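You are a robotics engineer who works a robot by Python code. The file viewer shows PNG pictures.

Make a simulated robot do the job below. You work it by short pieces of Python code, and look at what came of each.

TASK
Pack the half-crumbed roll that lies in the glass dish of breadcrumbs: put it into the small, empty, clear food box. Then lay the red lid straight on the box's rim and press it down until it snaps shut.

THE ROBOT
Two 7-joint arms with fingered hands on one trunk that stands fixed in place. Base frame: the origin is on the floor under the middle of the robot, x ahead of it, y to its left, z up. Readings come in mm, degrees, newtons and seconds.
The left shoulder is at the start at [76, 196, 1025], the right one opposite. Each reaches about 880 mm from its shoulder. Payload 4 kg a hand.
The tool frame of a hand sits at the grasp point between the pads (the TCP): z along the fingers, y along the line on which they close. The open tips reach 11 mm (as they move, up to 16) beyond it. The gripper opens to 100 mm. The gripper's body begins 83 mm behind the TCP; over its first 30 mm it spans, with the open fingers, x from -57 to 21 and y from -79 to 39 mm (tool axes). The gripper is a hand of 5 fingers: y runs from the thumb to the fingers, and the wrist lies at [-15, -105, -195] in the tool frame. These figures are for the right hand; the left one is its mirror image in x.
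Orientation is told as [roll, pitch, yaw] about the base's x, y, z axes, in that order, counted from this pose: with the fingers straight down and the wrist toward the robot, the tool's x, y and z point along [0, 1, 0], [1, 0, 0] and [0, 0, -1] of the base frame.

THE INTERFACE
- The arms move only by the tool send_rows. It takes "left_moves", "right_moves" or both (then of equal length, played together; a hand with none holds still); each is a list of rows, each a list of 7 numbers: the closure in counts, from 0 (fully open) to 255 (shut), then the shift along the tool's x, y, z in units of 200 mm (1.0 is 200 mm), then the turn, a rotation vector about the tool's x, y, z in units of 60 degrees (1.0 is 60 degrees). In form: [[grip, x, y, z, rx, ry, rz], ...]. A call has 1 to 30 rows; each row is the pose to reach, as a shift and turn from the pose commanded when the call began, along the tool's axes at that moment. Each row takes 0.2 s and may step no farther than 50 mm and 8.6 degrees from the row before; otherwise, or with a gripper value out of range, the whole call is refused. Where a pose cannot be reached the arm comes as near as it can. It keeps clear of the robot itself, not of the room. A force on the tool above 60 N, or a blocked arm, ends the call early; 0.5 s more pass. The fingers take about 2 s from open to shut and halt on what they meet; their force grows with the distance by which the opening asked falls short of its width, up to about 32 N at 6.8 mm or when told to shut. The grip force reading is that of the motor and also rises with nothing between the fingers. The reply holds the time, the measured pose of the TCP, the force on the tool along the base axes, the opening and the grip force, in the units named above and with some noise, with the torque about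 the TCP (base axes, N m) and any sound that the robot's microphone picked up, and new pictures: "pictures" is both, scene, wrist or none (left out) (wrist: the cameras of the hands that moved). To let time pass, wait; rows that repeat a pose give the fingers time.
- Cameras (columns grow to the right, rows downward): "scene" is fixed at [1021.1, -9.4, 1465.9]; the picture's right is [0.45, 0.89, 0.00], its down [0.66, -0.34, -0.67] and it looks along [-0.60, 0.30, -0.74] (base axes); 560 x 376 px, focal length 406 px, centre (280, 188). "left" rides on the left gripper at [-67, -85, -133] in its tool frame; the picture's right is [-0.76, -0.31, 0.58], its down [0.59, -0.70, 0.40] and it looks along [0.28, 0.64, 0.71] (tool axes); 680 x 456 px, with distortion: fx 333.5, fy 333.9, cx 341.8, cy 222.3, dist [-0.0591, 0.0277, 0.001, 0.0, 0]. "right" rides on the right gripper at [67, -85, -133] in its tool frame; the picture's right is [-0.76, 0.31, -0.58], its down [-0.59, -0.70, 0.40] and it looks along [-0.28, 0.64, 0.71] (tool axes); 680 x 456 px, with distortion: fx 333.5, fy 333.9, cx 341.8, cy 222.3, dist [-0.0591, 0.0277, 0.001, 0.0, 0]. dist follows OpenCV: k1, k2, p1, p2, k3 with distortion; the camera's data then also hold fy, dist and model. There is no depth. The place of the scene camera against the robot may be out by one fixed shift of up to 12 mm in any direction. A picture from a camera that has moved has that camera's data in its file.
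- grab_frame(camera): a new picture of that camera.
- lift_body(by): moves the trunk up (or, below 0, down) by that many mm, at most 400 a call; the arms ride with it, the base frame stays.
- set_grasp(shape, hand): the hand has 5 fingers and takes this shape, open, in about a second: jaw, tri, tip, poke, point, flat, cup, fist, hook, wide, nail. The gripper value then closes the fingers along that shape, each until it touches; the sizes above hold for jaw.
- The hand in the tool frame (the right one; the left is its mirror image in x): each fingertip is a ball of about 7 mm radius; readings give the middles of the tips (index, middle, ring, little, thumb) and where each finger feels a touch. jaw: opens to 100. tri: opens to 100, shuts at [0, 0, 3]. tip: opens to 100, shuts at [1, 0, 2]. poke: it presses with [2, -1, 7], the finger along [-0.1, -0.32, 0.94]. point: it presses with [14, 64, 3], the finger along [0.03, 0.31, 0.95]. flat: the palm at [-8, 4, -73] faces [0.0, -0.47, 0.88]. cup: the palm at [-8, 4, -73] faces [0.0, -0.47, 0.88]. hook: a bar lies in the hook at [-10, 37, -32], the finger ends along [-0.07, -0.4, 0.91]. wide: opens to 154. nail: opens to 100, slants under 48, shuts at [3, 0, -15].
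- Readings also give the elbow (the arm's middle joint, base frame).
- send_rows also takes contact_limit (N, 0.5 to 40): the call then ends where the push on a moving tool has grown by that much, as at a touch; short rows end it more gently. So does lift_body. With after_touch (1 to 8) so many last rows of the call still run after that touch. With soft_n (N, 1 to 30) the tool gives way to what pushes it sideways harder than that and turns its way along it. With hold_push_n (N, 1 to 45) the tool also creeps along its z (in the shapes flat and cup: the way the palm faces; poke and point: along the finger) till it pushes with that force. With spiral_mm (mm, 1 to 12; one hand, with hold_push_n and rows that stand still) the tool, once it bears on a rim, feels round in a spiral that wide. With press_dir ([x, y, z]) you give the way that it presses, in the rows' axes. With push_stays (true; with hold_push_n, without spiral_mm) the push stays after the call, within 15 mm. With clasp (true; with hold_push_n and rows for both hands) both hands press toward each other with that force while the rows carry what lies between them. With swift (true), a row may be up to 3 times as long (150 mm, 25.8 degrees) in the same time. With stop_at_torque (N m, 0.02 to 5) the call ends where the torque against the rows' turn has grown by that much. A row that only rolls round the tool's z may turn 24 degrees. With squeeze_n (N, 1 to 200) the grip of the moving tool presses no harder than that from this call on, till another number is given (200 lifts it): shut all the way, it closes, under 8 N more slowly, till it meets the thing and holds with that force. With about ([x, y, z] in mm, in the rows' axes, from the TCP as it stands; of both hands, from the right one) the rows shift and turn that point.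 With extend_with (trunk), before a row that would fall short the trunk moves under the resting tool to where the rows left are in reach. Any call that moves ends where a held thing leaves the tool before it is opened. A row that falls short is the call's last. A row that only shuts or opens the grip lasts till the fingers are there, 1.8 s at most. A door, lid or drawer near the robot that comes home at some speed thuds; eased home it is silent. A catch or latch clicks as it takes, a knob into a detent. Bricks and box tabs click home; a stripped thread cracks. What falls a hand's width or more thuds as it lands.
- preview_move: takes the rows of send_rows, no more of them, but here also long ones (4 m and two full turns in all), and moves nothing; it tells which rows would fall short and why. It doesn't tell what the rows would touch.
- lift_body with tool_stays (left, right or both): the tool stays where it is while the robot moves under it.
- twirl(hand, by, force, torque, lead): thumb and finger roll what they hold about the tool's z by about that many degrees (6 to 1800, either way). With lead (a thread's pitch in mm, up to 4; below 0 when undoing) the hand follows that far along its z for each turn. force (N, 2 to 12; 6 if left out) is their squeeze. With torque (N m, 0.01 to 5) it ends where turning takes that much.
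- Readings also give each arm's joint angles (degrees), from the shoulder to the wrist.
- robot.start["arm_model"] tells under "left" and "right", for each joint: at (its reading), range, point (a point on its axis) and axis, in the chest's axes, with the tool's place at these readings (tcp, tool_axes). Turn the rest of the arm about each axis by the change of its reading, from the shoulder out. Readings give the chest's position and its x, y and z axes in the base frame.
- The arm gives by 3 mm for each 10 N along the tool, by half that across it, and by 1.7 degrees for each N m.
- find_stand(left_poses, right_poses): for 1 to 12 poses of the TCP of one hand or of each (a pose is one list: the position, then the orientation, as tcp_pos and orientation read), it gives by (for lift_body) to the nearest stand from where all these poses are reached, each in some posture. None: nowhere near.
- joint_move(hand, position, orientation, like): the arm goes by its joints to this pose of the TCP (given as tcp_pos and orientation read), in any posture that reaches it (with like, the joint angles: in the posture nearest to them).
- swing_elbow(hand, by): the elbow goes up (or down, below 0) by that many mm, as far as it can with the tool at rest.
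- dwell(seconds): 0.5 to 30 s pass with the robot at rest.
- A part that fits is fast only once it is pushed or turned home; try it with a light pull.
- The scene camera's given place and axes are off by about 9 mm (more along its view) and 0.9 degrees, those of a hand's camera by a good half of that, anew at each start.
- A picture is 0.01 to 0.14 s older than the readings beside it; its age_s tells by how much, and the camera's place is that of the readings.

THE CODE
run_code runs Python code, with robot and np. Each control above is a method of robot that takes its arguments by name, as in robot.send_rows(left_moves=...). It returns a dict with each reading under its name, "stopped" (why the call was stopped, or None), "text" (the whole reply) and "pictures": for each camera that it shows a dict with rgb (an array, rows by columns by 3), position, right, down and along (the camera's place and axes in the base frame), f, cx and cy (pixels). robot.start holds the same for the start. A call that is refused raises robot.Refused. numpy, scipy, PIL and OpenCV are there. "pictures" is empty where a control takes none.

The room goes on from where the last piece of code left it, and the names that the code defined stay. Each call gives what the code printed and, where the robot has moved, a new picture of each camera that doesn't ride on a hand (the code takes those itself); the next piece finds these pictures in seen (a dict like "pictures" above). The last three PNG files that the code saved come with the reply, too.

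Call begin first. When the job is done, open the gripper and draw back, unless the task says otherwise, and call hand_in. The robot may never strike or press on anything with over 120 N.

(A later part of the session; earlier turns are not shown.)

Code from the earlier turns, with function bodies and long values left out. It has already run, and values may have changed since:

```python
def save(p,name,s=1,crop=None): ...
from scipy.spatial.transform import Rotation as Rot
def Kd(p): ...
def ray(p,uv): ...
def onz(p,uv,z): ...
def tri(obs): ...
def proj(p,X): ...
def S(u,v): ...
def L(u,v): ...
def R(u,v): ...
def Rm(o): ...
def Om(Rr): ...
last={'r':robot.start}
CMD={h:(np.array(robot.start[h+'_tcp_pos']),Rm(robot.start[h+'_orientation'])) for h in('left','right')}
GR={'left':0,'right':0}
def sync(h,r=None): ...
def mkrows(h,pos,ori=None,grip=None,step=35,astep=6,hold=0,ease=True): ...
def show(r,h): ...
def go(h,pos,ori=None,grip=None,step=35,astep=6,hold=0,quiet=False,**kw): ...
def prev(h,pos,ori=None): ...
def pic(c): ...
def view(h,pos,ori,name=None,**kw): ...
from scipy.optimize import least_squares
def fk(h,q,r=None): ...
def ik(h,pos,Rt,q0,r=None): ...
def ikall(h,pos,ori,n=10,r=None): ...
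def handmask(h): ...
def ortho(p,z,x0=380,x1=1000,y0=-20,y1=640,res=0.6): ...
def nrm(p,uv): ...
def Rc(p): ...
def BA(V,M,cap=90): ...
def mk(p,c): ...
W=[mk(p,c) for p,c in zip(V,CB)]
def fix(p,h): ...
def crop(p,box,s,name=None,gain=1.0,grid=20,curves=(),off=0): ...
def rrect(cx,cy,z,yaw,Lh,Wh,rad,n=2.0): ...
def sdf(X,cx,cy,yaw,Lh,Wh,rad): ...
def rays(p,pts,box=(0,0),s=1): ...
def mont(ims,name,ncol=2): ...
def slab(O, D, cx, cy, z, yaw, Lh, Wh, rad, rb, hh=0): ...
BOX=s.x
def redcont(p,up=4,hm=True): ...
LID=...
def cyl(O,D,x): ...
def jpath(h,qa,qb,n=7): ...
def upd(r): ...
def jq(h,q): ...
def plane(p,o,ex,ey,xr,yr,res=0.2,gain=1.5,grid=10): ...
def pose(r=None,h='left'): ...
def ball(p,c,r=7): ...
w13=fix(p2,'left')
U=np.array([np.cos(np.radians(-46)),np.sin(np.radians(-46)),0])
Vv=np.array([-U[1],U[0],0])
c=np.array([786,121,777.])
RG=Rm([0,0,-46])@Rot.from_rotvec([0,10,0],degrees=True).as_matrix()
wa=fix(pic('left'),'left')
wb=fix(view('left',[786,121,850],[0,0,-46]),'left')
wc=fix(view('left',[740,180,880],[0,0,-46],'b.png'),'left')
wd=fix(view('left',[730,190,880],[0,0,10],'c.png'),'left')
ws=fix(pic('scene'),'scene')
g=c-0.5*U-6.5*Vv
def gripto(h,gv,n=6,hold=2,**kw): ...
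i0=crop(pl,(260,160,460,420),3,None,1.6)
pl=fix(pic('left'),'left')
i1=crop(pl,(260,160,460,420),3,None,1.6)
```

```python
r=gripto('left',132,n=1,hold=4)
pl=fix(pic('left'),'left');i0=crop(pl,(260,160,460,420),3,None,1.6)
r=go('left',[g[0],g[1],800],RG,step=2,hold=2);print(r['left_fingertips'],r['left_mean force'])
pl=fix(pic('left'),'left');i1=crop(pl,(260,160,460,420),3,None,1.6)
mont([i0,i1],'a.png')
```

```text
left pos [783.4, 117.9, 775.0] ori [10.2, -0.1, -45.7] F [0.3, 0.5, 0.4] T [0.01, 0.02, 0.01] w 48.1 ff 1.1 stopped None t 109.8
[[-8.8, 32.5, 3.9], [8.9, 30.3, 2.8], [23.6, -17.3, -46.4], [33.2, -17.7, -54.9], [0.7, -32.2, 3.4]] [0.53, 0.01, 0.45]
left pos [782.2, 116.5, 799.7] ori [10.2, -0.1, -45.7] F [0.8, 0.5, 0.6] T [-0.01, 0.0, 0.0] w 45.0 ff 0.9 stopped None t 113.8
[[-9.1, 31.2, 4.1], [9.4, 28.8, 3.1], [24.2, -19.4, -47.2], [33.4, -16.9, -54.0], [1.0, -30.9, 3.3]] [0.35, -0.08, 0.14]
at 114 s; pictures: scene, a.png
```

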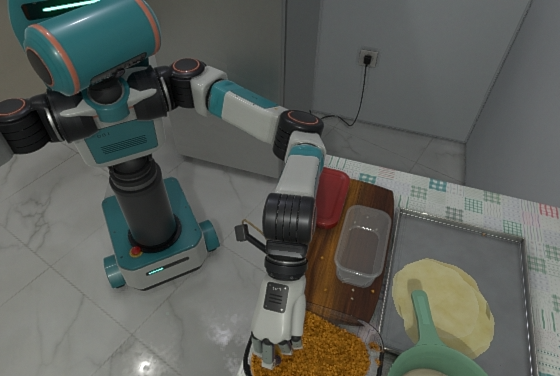

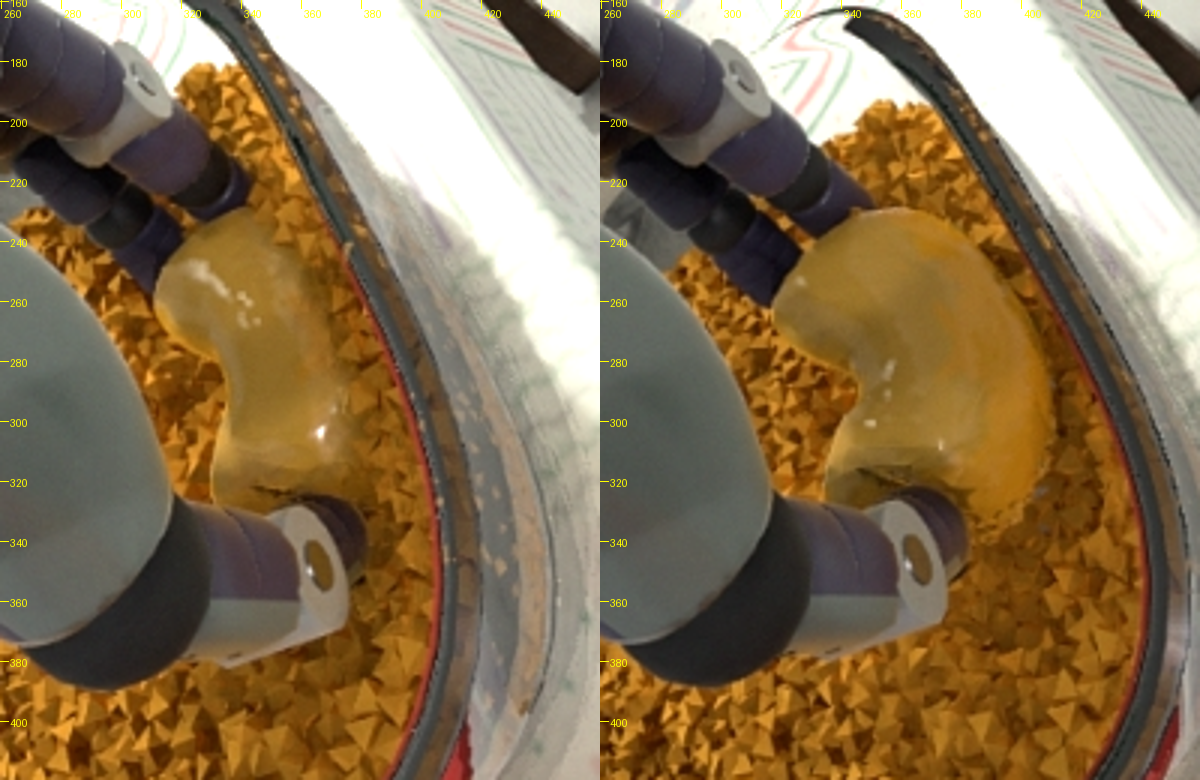

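```python
def path(h,wps,step=12,astep=4,hold=1,smooth=True,**kw):
    # waypoints [(pos,R)], one call, eased
    p0,Ra=CMD[h];Ps=[p0]+[np.array(w[0],float) for w in wps];Rs=[Ra]
    for w in wps: Rs.append(Rs[-1] if w[1] is None else (Rm(w[1]) if np.ndim(w[1])==1 else w[1]))
    seg=[max(np.linalg.norm(Ps[i+1]-Ps[i])/step,np.linalg.norm(Rot.from_matrix(Rs[i].T@Rs[i+1]).as_rotvec(degrees=True))/astep,1e-6) for i in range(len(wps))]
    cum=np.r_[0,np.cumsum(seg)];n=min(30-hold,int(np.ceil(cum[-1]))+2)
    v=np.minimum(1,np.minimum(np.arange(1,n+1),np.arange(n,0,-1))/3.);s=np.cumsum(v)/v.sum()*cum[-1]
    rows=[]
    for x in s:
        i=min(len(seg)-1,np.searchsorted(cum,x-1e-9)-1);i=max(i,0);f=(x-cum[i])/seg[i]
        p=Ps[i]+(Ps[i+1]-Ps[i])*f;Rr=Rs[i]@Rot.from_rotvec(Rot.from_matrix(Rs[i].T@Rs[i+1]).as_rotvec()*f).as_matrix()
        rows.append([float(z) for z in [GR[h],*(Ra.T@(p-p0)/200),*(Rot.from_matrix(Ra.T@Rr).as_rotvec(degrees=True)/60)]])
    rows+=[rows[-1]]*hold
    r=robot.send_rows(**{h+'_moves':rows},**kw);last['r']=r
    err=np.linalg.norm(np.array(r[h+'_tcp_pos'])-Ps[-1])
    if r['stopped'] or err>6: sync(h,r);print('TEXT',r['text'])
    else: CMD[h]=(Ps[-1],Rs[-1])
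    show(r,h);return r
UB=np.array([np.cos(np.radians(BOX[3])),np.sin(np.radians(BOX[3])),0]);VB=np.array([-UB[1],UB[0],0]);BC=np.array([BOX[0],BOX[1],0])
b=BC+0*VB+1*UB
r=path('left',[([g[0],g[1],835],None),([755,185,858],None),([b[0],b[1],864],None)],step=13)
print(r['left_fingertips'])
pl=fix(pic('left'),'left');crop(pl,(240,140,560,456),3,'a.png',1.6,curves=[(rrect(*BOX,n=4),(255,0,0))])
ps2=fix(pic('scene'),'scene');crop(ps2,(290,160,420,310),6,'b.png',1.5)
```

```text
left pos [688.8, 348.5, 863.8] ori [10.0, 0.1, -45.9] F [0.3, 0.0, -0.3] T [0.01, -0.01, -0.01] w 46.0 ff 1.0 stopped None t 123.0
[[-9.1, 31.2, 4.1], [8.3, 29.0, 3.5], [23.7, -16.9, -42.3], [33.2, -15.2, -50.9], [0.3, -31.3, 3.1]]
at 124 s; pictures: scene, a.png, b.png
```

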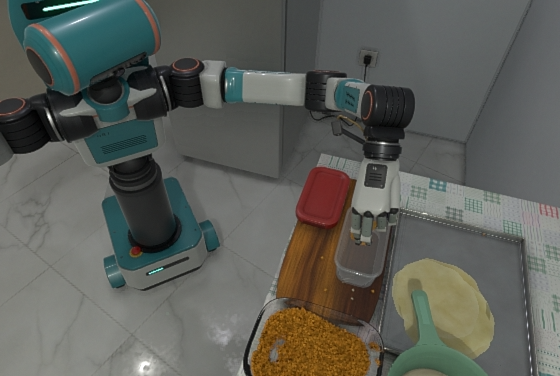

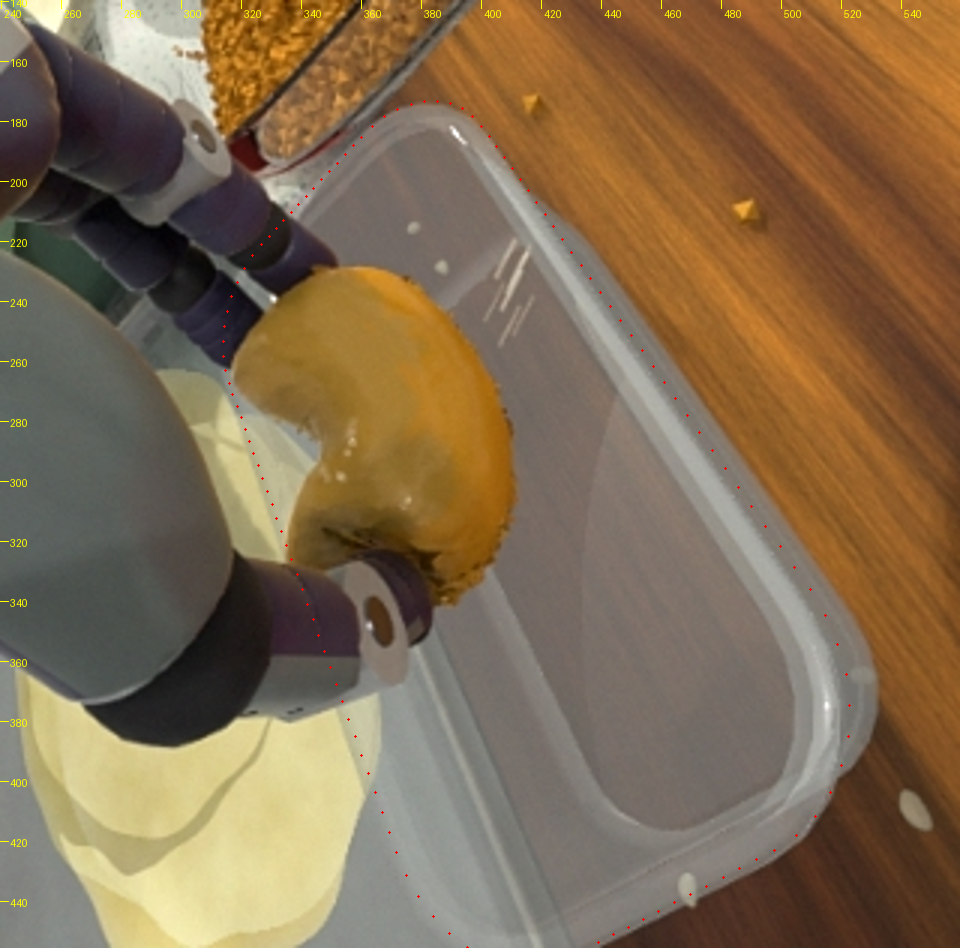

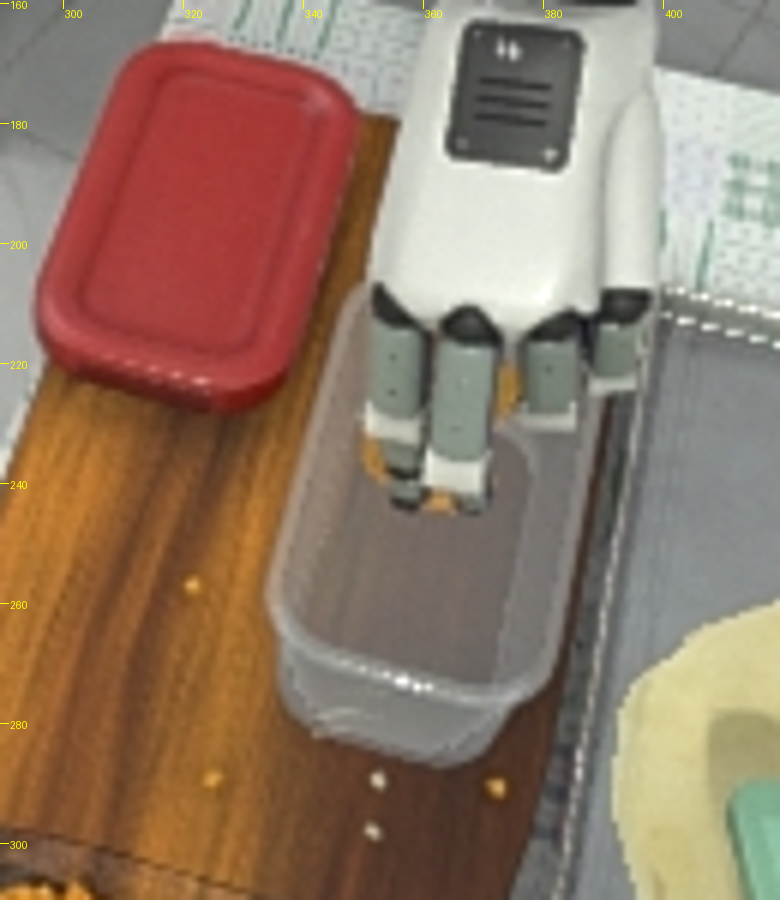

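```python
b=BC-3*VB+1*UB
r=go('left',[b[0],b[1],830],step=6,hold=0)
r=go('left',[b[0],b[1],800],step=4,contact_limit=2.5,hold=2)
cur=[(rrect(*BOX,n=4),(255,0,0))]
pl=fix(pic('left'),'left');i0=crop(pl,(240,120,520,456),2.5,None,1.6,curves=cur)
ps2=fix(pic('scene'),'scene');j0=crop(ps2,(310,180,420,300),6,None,1.5)
if not r['stopped']:
    r=go('left',[b[0],b[1],789],step=1.5,contact_limit=2,hold=2);print(r['left_mean force'] if 'left_mean force' in r else None)
pl=fix(pic('left'),'left');i1=crop(pl,(240,120,520,456),2.5,None,1.6,curves=cur)
ps2=fix(pic('scene'),'scene');j1=crop(ps2,(310,180,420,300),6,None,1.5)
mont([i0,i1],'a.png');mont([j0,j1],'b.png')
```

```text
left pos [688.3, 345.9, 829.6] ori [10.1, 0.1, -45.9] F [-0.6, 0.0, -0.1] T [0.0, -0.01, -0.03] w 46.0 ff 0.0 stopped None t 129.2
left pos [686.3, 346.3, 799.1] ori [10.0, 0.1, -45.9] F [0.0, 0.0, -0.5] T [0.02, -0.03, 0.03] w 46.0 ff 0.3 stopped None t 131.6
left pos [688.2, 347.9, 792.6] ori [10.0, 0.1, -45.9] F [0.1, 0.1, 2.0] T [0.01, 0.01, 0.03] w 46.6 ff 0.3 stopped stopped in row 8 (left hand): the force on the tool changed by as much as was asked; the commanded pose now lies on the row's line, as far along as the tool got t 134.7
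TEXT: clock: 134.7
left_tcp_pos: [688.2, 347.9, 792.6]
left_orientation: [10.0, 0.1, -45.9]
left_force: [0.1, 0.1, 2.0]
left_ft_torque: [0.01, 0.01, 0.03]
left_gripper_width: 46.6
left_finger_force: 0.3
left_shape: tri
left_fingertips: [[-9.1, 31.2, 4.1], [8.3, 29.0, 3.5], [23.7, -16.9, -42.3], [33.2, -15.2, -50.9], [0.3, -31.3, 3.1]]
left_joint angles: [103.5, 61.1, -61.8, 83.7, 91.6, -74.3, -28.2]
left_elbow: [314.2, 484.1, 873.2]
right_tcp_pos: [428.3, -280.8, 941.4]
right_orientation: [0.0, -0.1, 0.0]
right_force: [0.2, -0.8, 0.5]
right_ft_torque: [-0.03, 0.01, -0.03]
right_gripper_width: 99.9
right_finger_force: 0.1
right_shape: jaw
right_fingertips: [[5.1, 55.1, 0.9], [-11.5, 57.8, 4.8], [-27.5, 56.4, 0.0], [-42.8, 53.3, -21.4], [0.0, -58.1, 2.6]]
right_joint angles: [112.2, 70.2, -33.0, 129.8, -83.9, 115.0, -124.8]
right_elbow: [253.3, -512.8, 914.9]
left joints allow a turn about the tool's z of: [70.0, -210.0]
trunk travel left (down, up): [-88.0, 659.0]
chest position: [104.8, -0.6, 890.9]
chest axes: [[0.9362, -0.0001, -0.3514], [0.0001, 1.0, 0.0], [0.3514, 0.0, 0.9362]]
stopped in row 8 (left hand): the force on the tool changed by as much as was asked; the commanded pose now lies on the row's line, as far along as the tool got
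None
at 135 s; pictures: scene, a.png, b.png
```

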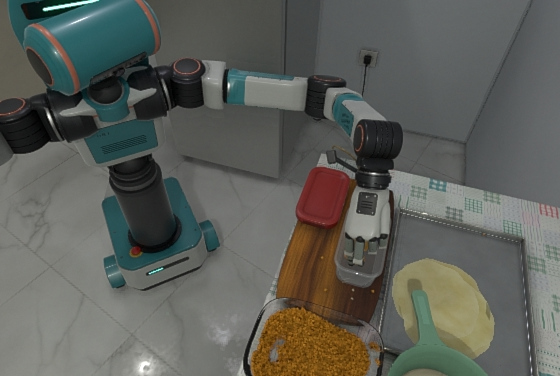

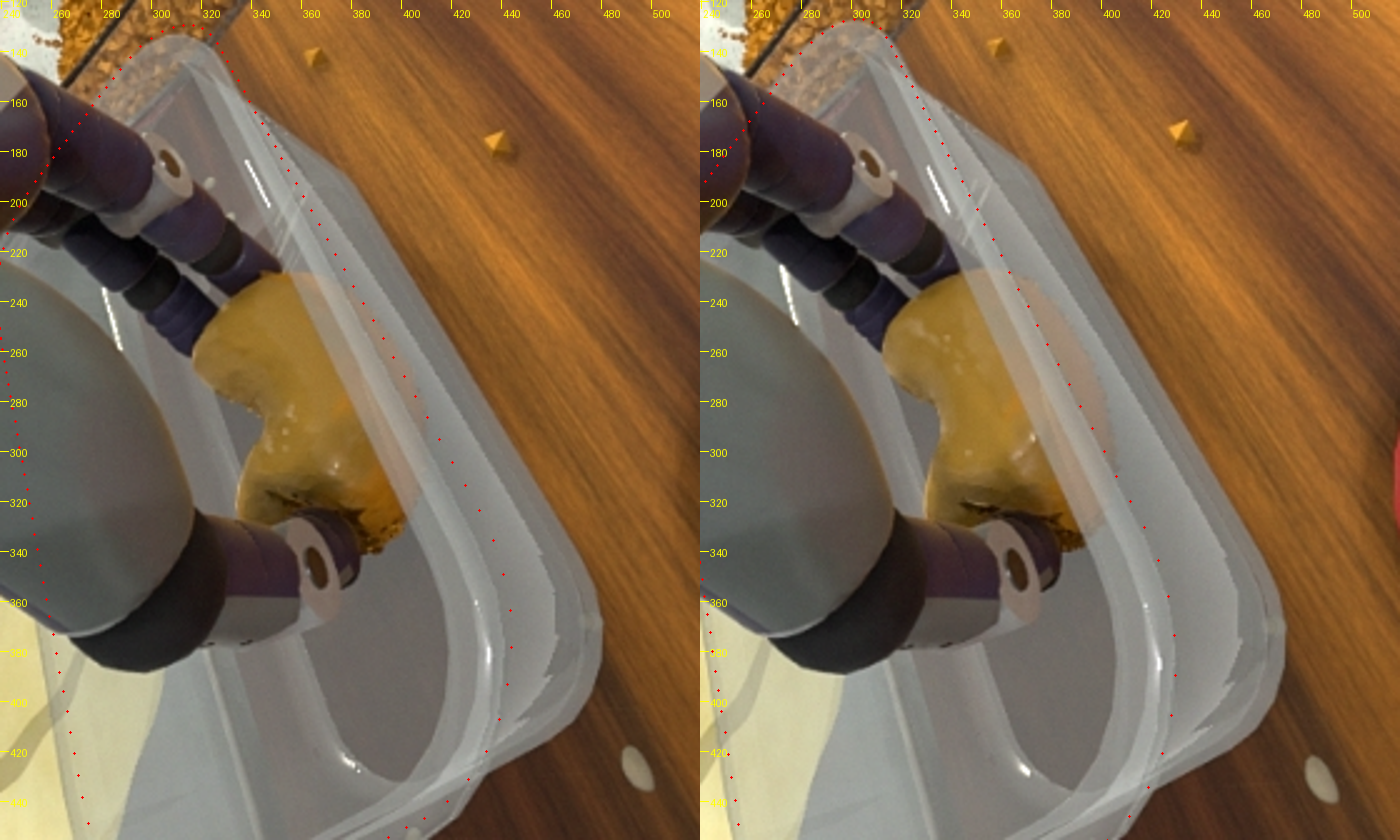

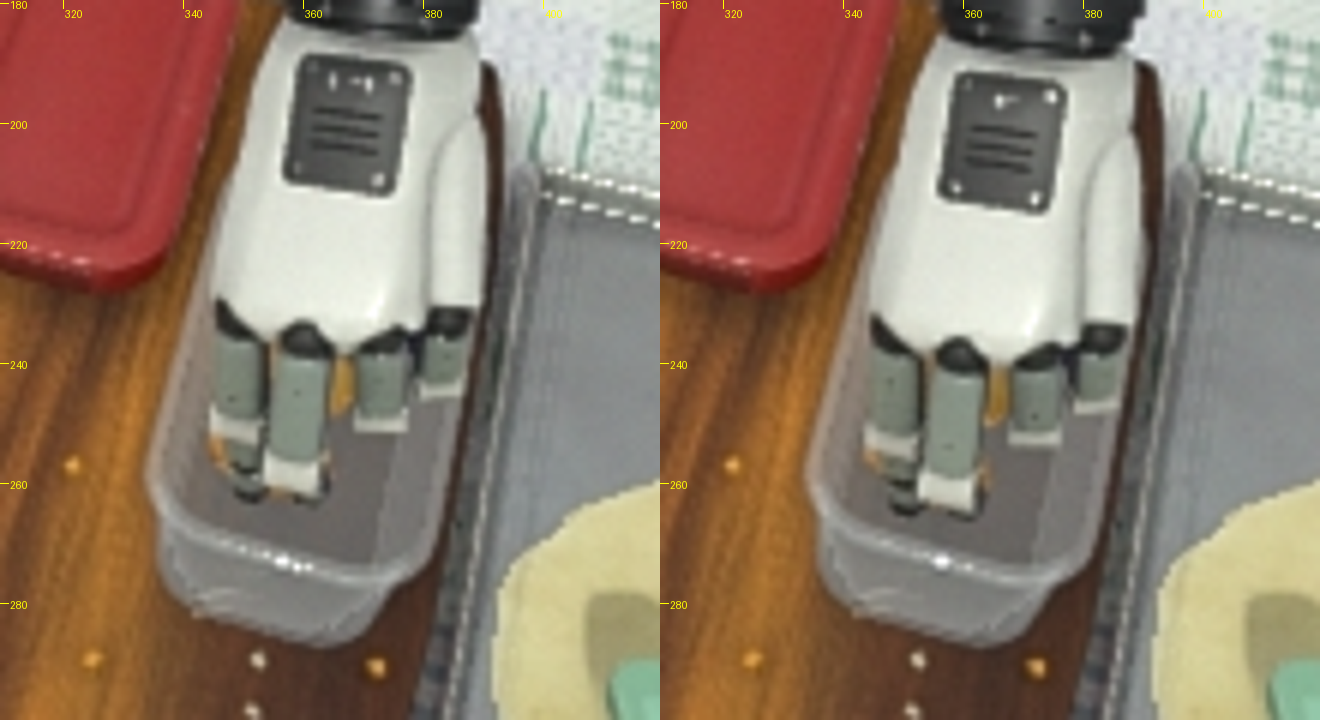

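```python
r=gripto('left',62,n=7,hold=3)
pl=fix(pic('left'),'left');i0=crop(pl,(240,120,520,456),2.5,None,1.6,curves=cur)
p0=CMD['left'][0]
r=go('left',[p0[0],p0[1],815],step=3,contact_limit=3)
r=go('left',[p0[0],p0[1],870],step=10,hold=1)
pl=fix(pic('left'),'left');i1=crop(pl,(280,120,560,456),2.5,None,1.6,curves=cur)
mont([i0,i1],'a.png')
```

```text
left pos [688.2, 347.9, 792.4] ori [10.0, 0.1, -45.9] F [0.9, 0.3, -0.2] T [0.0, -0.01, 0.0] w 75.5 ff 0.2 stopped None t 141.9
[[-9.4, 45.4, 3.3], [8.9, 45.8, 2.5], [22.7, -16.4, -40.9], [33.4, -16.2, -49.0], [0.1, -45.7, 2.7]] [-0.03, 0.01, 0.06]
left pos [688.7, 346.0, 813.5] ori [10.0, 0.1, -45.9] F [-0.2, -0.1, 0.6] T [0.01, 0.0, -0.02] w 75.5 ff 0.0 stopped None t 143.9
left pos [687.0, 347.0, 869.0] ori [10.0, 0.1, -45.9] F [-0.2, -0.9, 0.2] T [0.0, -0.01, 0.0] w 75.5 ff 0.1 stopped None t 145.5
at 146 s; pictures: scene, a.png
```

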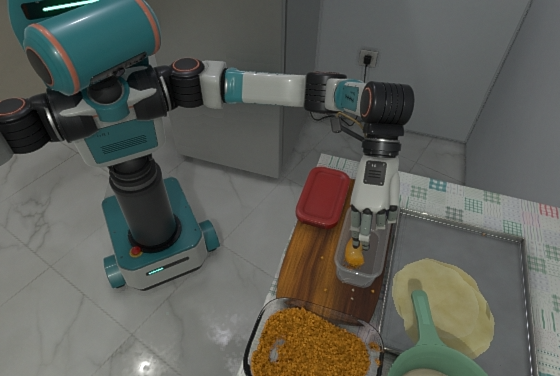

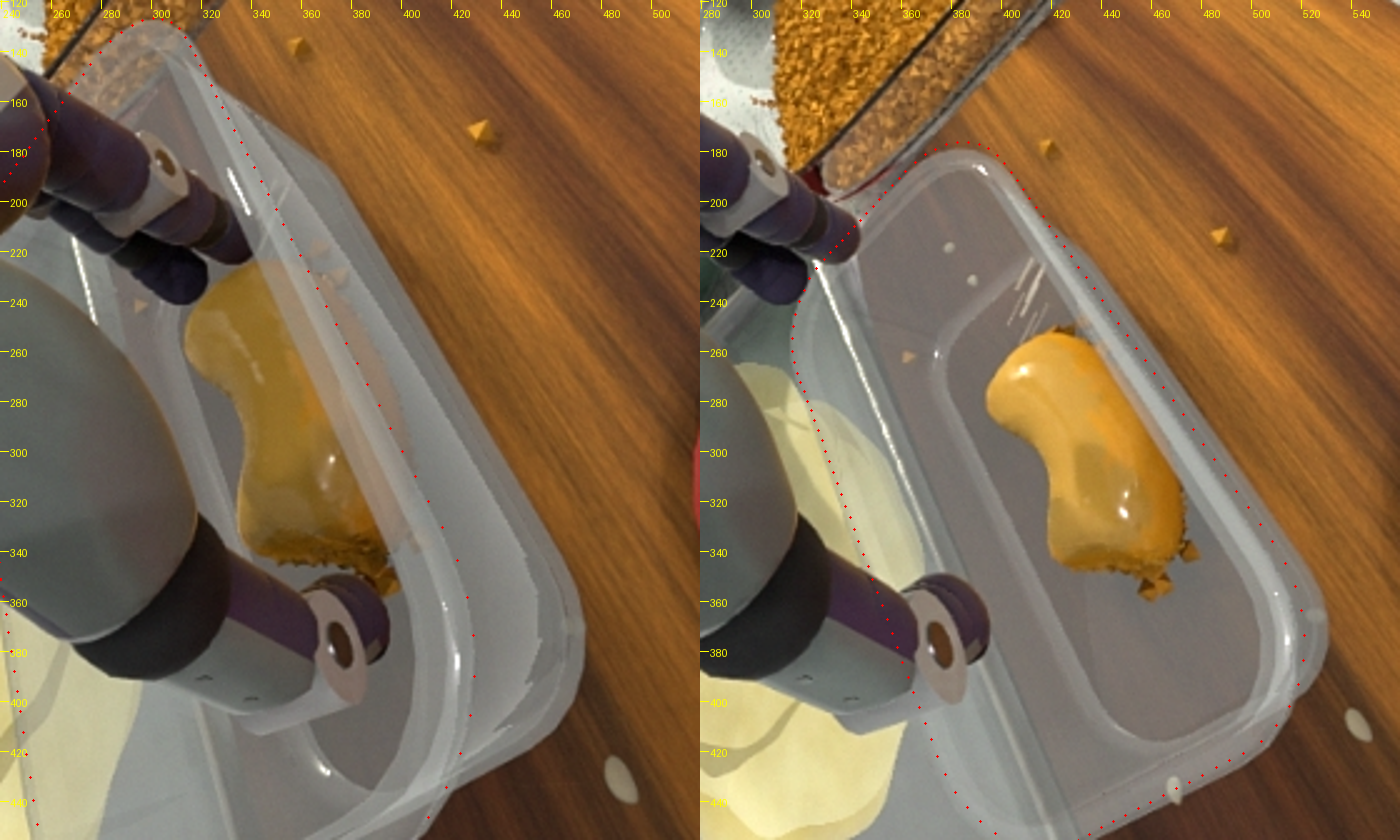

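```python
r=go('left',[660,340,905],[0,0,-20],grip=62)
r=upd(robot.lift_body(by=90,tool_stays='left'));show(r,'left');print(r['left_joint angles'],r['chest position'])
q0=np.array([120,55,-80,100,65,-100,80.])
for pos in ([523,365,778],[523,365,860],[688,350,870],[688,350,830]):
    q,e,m=ik('left',np.array(pos,float),Rm([0,0,45]),q0);print(pos,q.round(),round(e,1),round(m),fk('left',q)[2][3].round())
r=robot.set_grasp(shape='wide',hand='left');last['r']=r;GR['left']=0;print(r['left_fingertips'],r['left_gripper_width'])
prev('left',[640,380,890],[0,0,45]);prev('left',[523,365,850],[0,0,45]);prev('left',[523,365,778],[0,0,45])
```

```text
left pos [660.0, 339.3, 904.7] ori [-0.2, 0.0, -19.7] F [-0.9, 0.4, 0.1] T [-0.01, -0.01, 0.04] w 75.5 ff 0.0 stopped None t 147.0
left pos [660.3, 339.0, 903.5] ori [-0.2, 0.1, -19.9] F [0.3, 0.1, -0.5] T [0.03, 0.02, 0.02] w 75.5 ff 0.1 stopped None t 149.1
[101.4, 60.6, -65.9, 85.4, 84.4, -75.0, 4.0] [72.1, 0.6, 981.9]
[523, 365, 778] [ 99.  75. -86. 124.  52. -93.  93.] 0.0 20 [208. 521. 970.]
[523, 365, 860] [116.  74. -89. 123.  62. -99.  88.] 0.0 16 [ 211.  519. 1004.]
[688, 350, 870] [115.  50. -93.  85.  60. -89.  78.] 0.0 26 [ 328.  442. 1024.]
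[688, 350, 830] [110.  51. -91.  87.  57. -87.  80.] 0.0 28 [ 328.  445. 1002.]
[[-5.5, 81.7, -19.3], [10.8, 81.5, -14.3], [30.7, 75.9, -13.6], [48.2, 66.2, -30.8], [1.0, -83.6, -12.7]] 150.8
every row is in reach
left fingertips at the last pose, as now bent (base frame): [[701.0, 433.0, 911.0], [689.0, 445.0, 906.0], [672.0, 455.0, 906.0], [652.0, 460.0, 923.0], [579.0, 321.0, 904.0]]
every row is in reach
left fingertips at the last pose, as now bent (base frame): [[585.0, 418.0, 870.0], [572.0, 430.0, 865.0], [555.0, 440.0, 865.0], [535.0, 445.0, 882.0], [462.0, 306.0, 863.0]]
every row is in reach
left fingertips at the last pose, as now bent (base frame): [[585.0, 419.0, 798.0], [572.0, 430.0, 793.0], [555.0, 440.0, 793.0], [535.0, 446.0, 810.0], [463.0, 306.0, 791.0]]
at 150 s; pictures: scene
```

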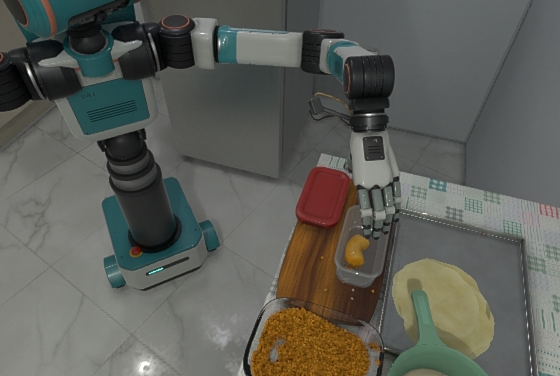

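```python
r=go('left',CMD['left'][0],grip=0,squeeze_n=200)
wb1=fix(view('left',[640,385,895],[0,0,45],'a.png'),'left')
for gv in (60,70,80,90,98):
    r=gripto('left',gv,n=1,hold=2)
r=gripto('left',55,n=1,hold=2)
wb2=fix(view('left',[688,350,885],[0,0,45],'b.png'),'left')
wl1=fix(view('left',[523,365,860],[0,0,45],'c.png'),'left')
```

```text
left pos [659.7, 338.6, 905.1] ori [-0.1, 0.0, -19.9] F [-0.5, 0.4, -0.2] T [-0.01, 0.02, 0.02] w 153.7 ff 0.1 stopped None t 150.3
left pos [638.5, 385.6, 895.8] ori [-0.2, -0.3, 45.0] F [-0.4, -0.1, 0.5] T [-0.01, 0.03, 0.01] w 153.7 ff 0.1 stopped None t 153.1
view 17 [ 625.5  278.5 1029.4] [105.3, 59.0, -72.5, 95.0, 55.0, -99.5, 72.1]
left pos [638.6, 385.7, 895.7] ori [-0.2, -0.3, 45.0] F [-0.1, -0.7, 0.5] T [-0.02, -0.01, 0.02] w 117.8 ff 0.1 stopped None t 155.9
[[-6.2, 63.5, -4.6], [11.3, 65.9, -0.9], [27.1, 66.3, -5.6], [44.2, 62.2, -27.1], [-0.1, -66.5, -2.2]] [-0.04, -0.02, -0.16]
left pos [638.5, 385.7, 895.7] ori [-0.2, -0.3, 45.0] F [1.0, 0.2, 0.3] T [-0.01, -0.02, -0.04] w 111.1 ff 0.0 stopped None t 157.0
[[-5.6, 61.5, -2.4], [10.5, 62.8, 0.4], [26.7, 63.8, -2.3], [42.9, 59.9, -26.4], [0.3, -63.4, 0.5]] [0.0, -0.13, -0.44]
left pos [638.5, 385.7, 895.7] ori [-0.2, -0.3, 45.0] F [0.7, 0.0, 0.3] T [-0.02, 0.02, 0.0] w 102.7 ff 0.3 stopped None t 158.3
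[[-5.5, 56.3, -0.9], [10.6, 58.9, 2.6], [28.1, 61.8, -1.0], [44.6, 55.6, -21.6], [-0.4, -58.8, 1.8]] [-0.03, 0.01, 0.0]
left pos [638.5, 385.7, 895.7] ori [-0.2, -0.3, 45.0] F [0.2, -0.2, -0.7] T [0.0, -0.03, 0.0] w 99.9 ff 0.0 stopped None t 159.5
[[-5.6, 54.8, -0.4], [10.7, 56.6, 4.4], [28.1, 57.2, -0.1], [44.1, 52.9, -20.7], [0.3, -57.1, 3.0]] [0.05, 0.09, 0.19]
left pos [638.5, 385.7, 895.7] ori [-0.2, -0.3, 45.0] F [-0.5, 0.0, 0.0] T [-0.03, 0.01, 0.0] w 94.2 ff 0.0 stopped None t 160.6
[[-5.7, 53.5, 0.4], [11.2, 54.2, 3.3], [28.1, 55.7, -0.6], [44.9, 51.9, -19.4], [-0.7, -53.5, 2.6]] [0.08, -0.05, -0.18]
left pos [638.5, 385.7, 895.7] ori [-0.2, -0.3, 45.0] F [0.8, -0.5, 0.6] T [-0.03, 0.0, -0.02] w 120.6 ff 0.0 stopped None t 162.0
[[-6.0, 66.6, -6.3], [11.0, 67.7, -3.5], [27.8, 67.6, -6.3], [43.4, 63.3, -28.1], [-0.9, -68.0, -2.0]] [0.18, 0.01, -0.14]
left pos [685.9, 348.9, 884.2] ori [-0.2, -0.2, 45.0] F [-0.2, -0.8, 0.0] T [0.0, 0.0, 0.0] w 120.6 ff 0.1 stopped None t 163.0
view 18 [ 673.7  243.  1016.3] [104.6, 49.5, -73.3, 85.3, 51.9, -98.0, 72.3]
left pos [523.0, 363.7, 861.6] ori [-0.3, -0.4, 44.8] F [0.0, -0.3, -0.2] T [-0.03, 0.0, 0.02] w 120.6 ff 0.0 stopped None t 164.9
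view 19 [507.9 256.1 995. ] [97.5, 73.4, -68.2, 123.3, 58.7, -104.3, 85.6]
at 165 s; pictures: scene, a.png, b.png, c.png
```

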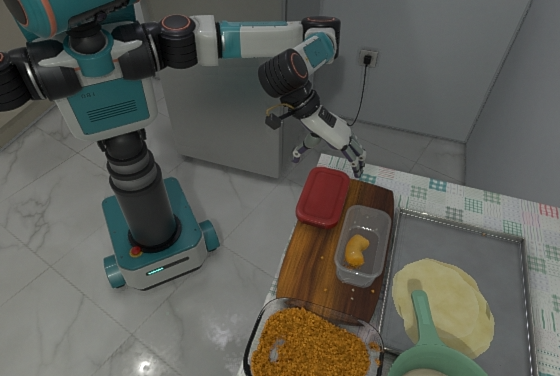

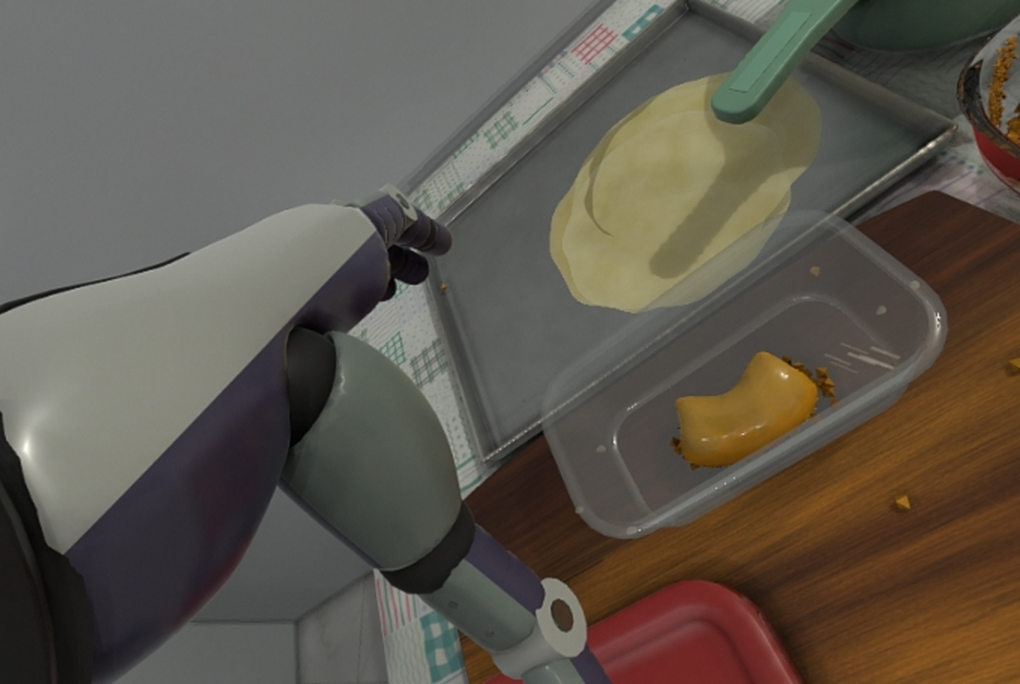

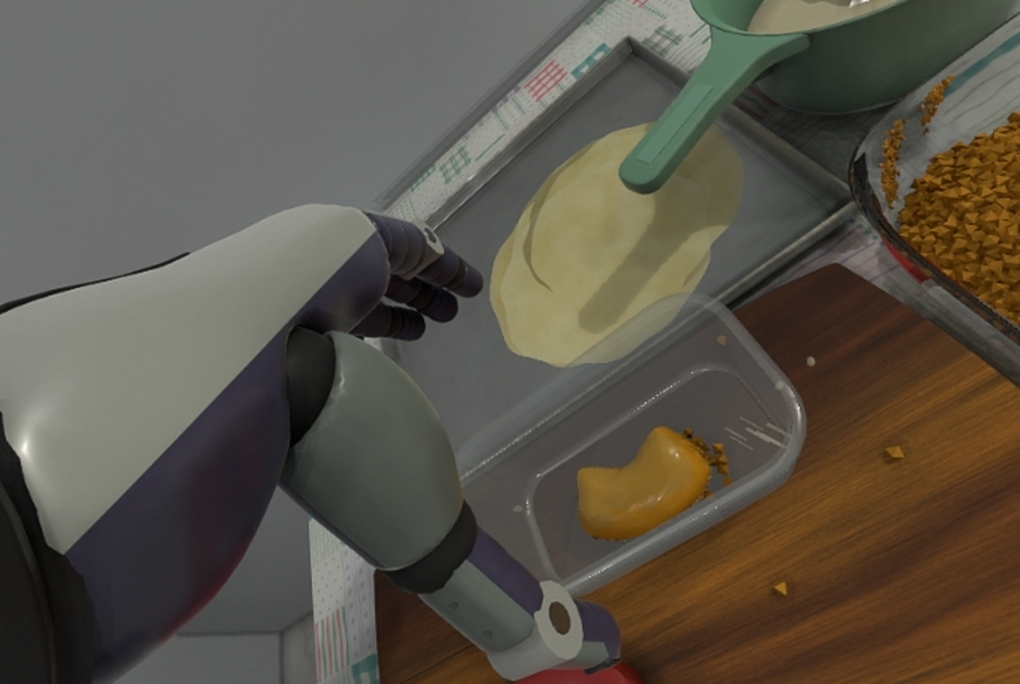

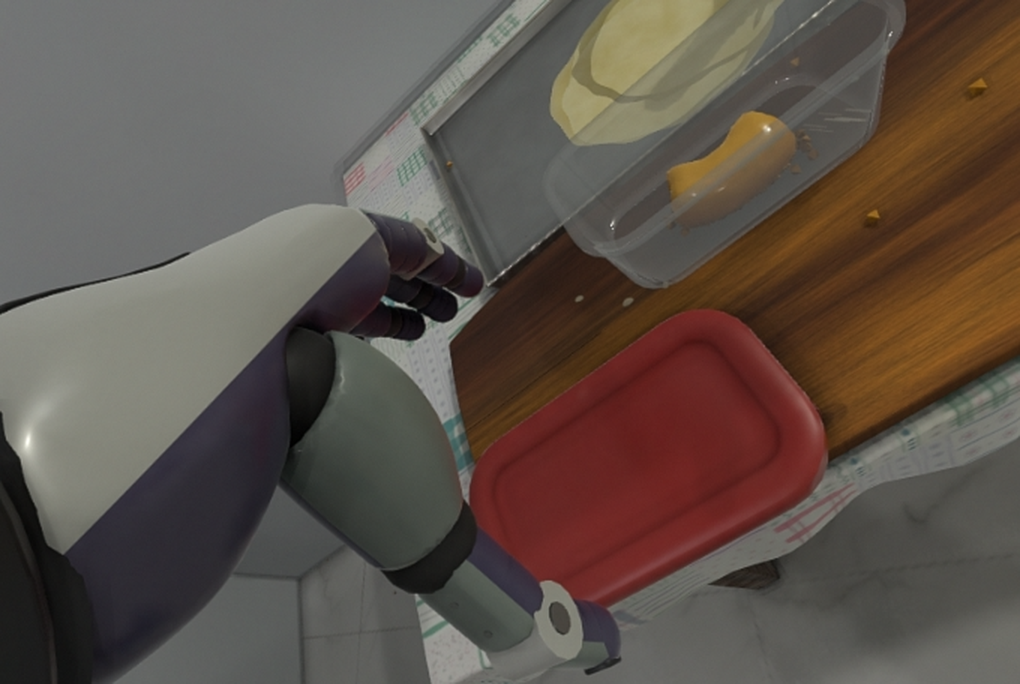

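```python
def fitlid(ps,x0,free=(0,1,3),base=None,cont=None):
    ob=[rays(p,redcont(p) if cont is None else cont[k]) for k,p in enumerate(ps)]
    O=np.vstack([o for o,d in ob]);D=np.vstack([d for o,d in ob]);free=list(free)
    def f(y):
        x=np.array(x0,float);x[free]=y;return slab(O,D,*x[:7],2,x[7])
    s=least_squares(f,np.array(x0)[free],loss='cauchy',f_scale=0.5)
    x=np.array(x0,float);x[free]=s.x;print('lid',x,'med',np.median(np.abs(s.fun)).round(2),len(O));return x
fitlid([wl1],LID);fitlid([wl1],LID,(0,1,2,3));fitlid([wl1,W[0],W[1],W[11]],LID,range(8))
cur=[(rrect(*BOX,n=4),(255,0,0))]
crop(wb1,(345,125,645,370),4,'a.png',1.8,curves=cur)
crop(wb2,(290,180,550,410),4,'b.png',1.8,curves=cur)
r=go('left',[LID[0],LID[1],805],[0,0,44.9],grip=68,step=12,hold=2)
pl=fix(pic('left'),'left');save(pl,'c.png',1.5);fitlid([pl],LID,(0,1,2,3))
```

```text
lid [523.2 363.7 775.6 -45.3  84.   48.2  29.6   5. ] med 0.41 157
lid [522.6 363.3 777.3 -45.1  84.   48.2  29.6   5. ] med 0.22 157
lid [523.  364.2 778.  -45.   84.6  49.4  31.3   1.6] med 0.37 550
left pos [522.6, 364.7, 807.1] ori [0.0, -0.3, 44.9] F [-0.7, 0.5, -0.2] T [-0.02, 0.01, 0.02] w 112.8 ff 0.1 stopped None t 166.9
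lid [523.8 364.2 777.9 -45.2  84.   48.2  29.6   5. ] med 0.24 172
at 167 s; pictures: scene, a.png, b.png, c.png
```

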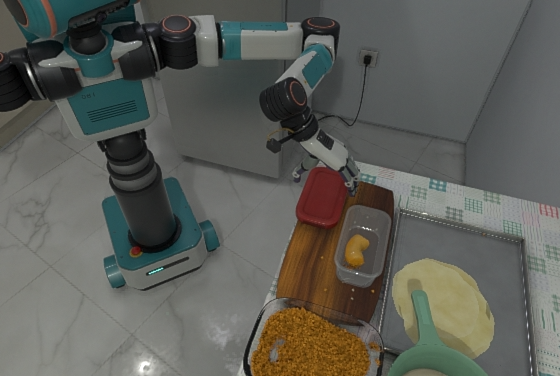

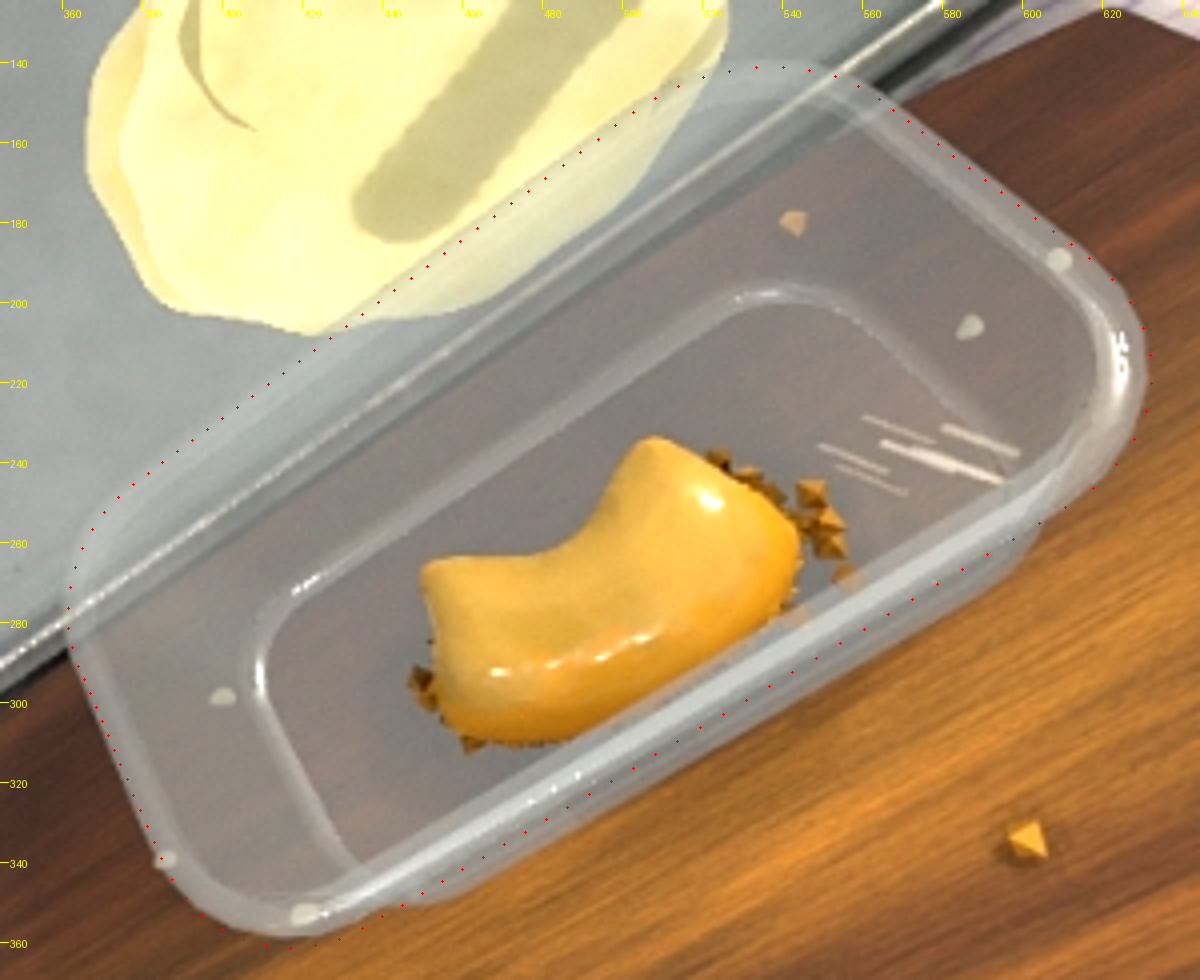

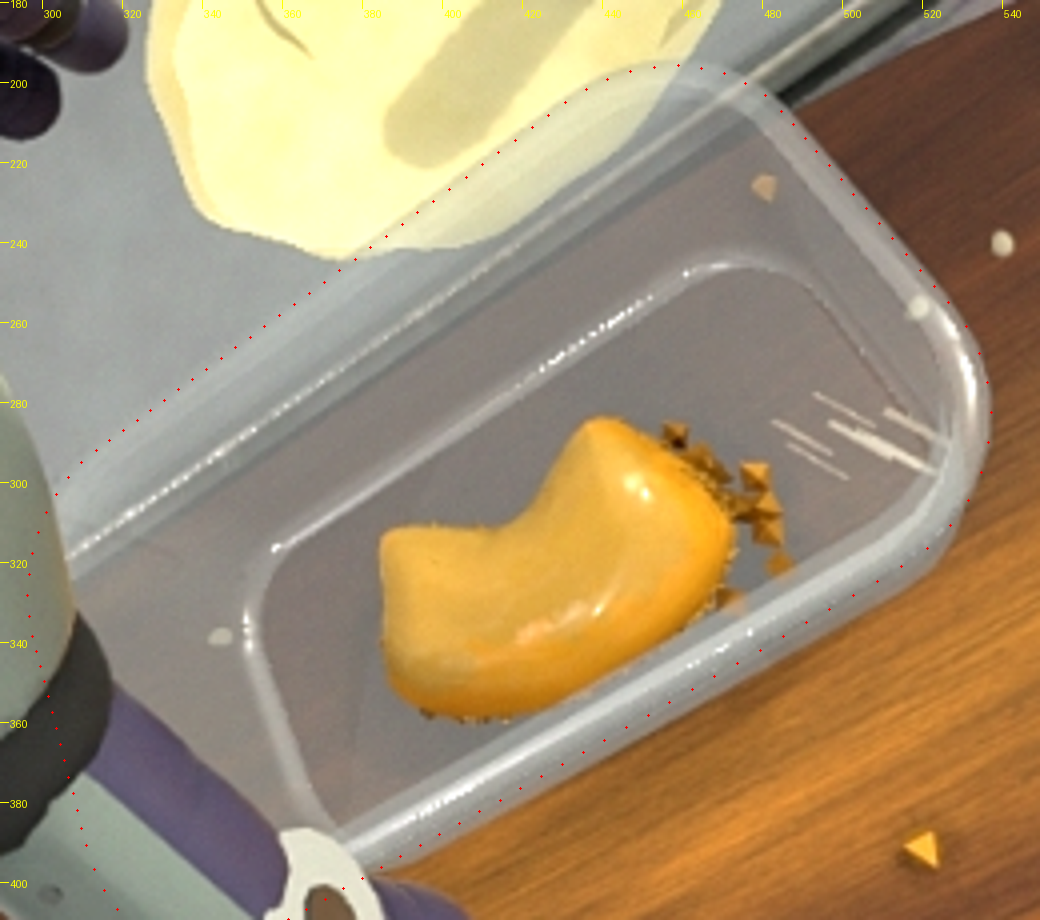

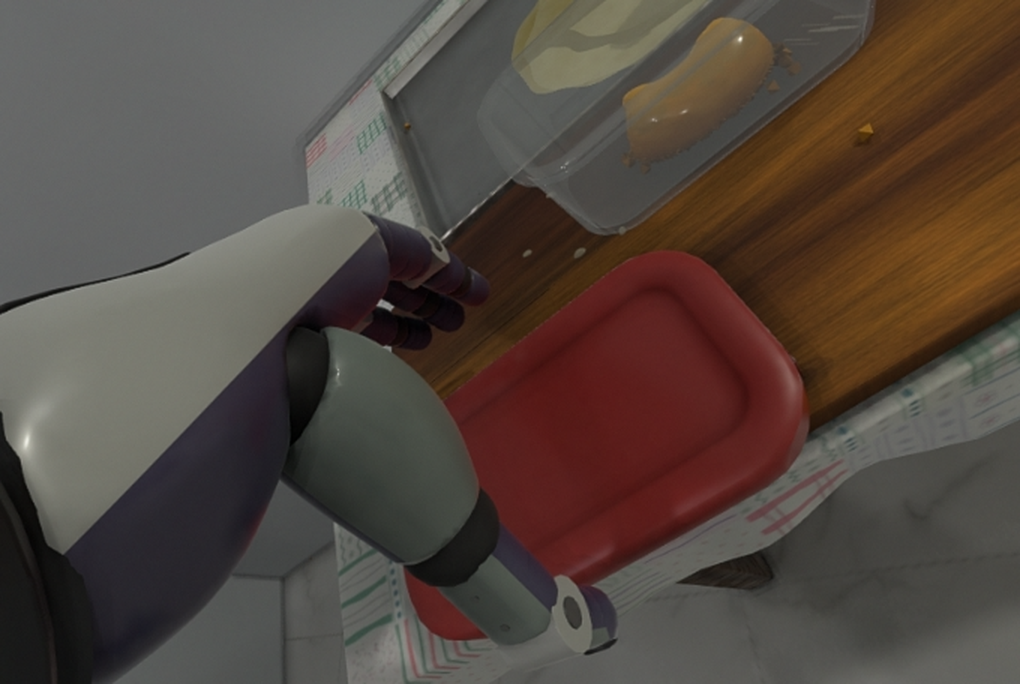

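```python
lc=np.array([523.4,364.2,0])+3*UB
r=go('left',[lc[0],lc[1],790],[0,0,44.9],step=4,contact_limit=3,hold=2)
r=go('left',[lc[0],lc[1],772],[0,0,44.9],step=1.2,contact_limit=2.5,hold=2)
pl=fix(pic('left'),'left');save(pl,'a.png',1.5);fitlid([pl],LID,(0,1,2,3))
ps2=fix(pic('scene'),'scene');crop(ps2,(270,140,380,250),8,'b.png',1.5)
```

```text
left pos [526.3, 362.2, 790.5] ori [0.0, -0.3, 44.9] F [0.3, -0.2, -0.2] T [0.02, 0.01, 0.01] w 112.9 ff 0.0 stopped None t 168.3
left pos [526.4, 361.4, 772.2] ori [0.0, -0.3, 44.9] F [0.2, 0.4, 1.1] T [0.03, -0.04, 0.05] w 113.1 ff 0.1 stopped None t 171.9
   left_touch [None, [10.7, 63.9, 6.2], None, None, None]
lid [522.  362.5 777.5 -45.3  84.   48.2  29.6   5. ] med 0.28 163
at 172 s; pictures: scene, a.png, b.png
```

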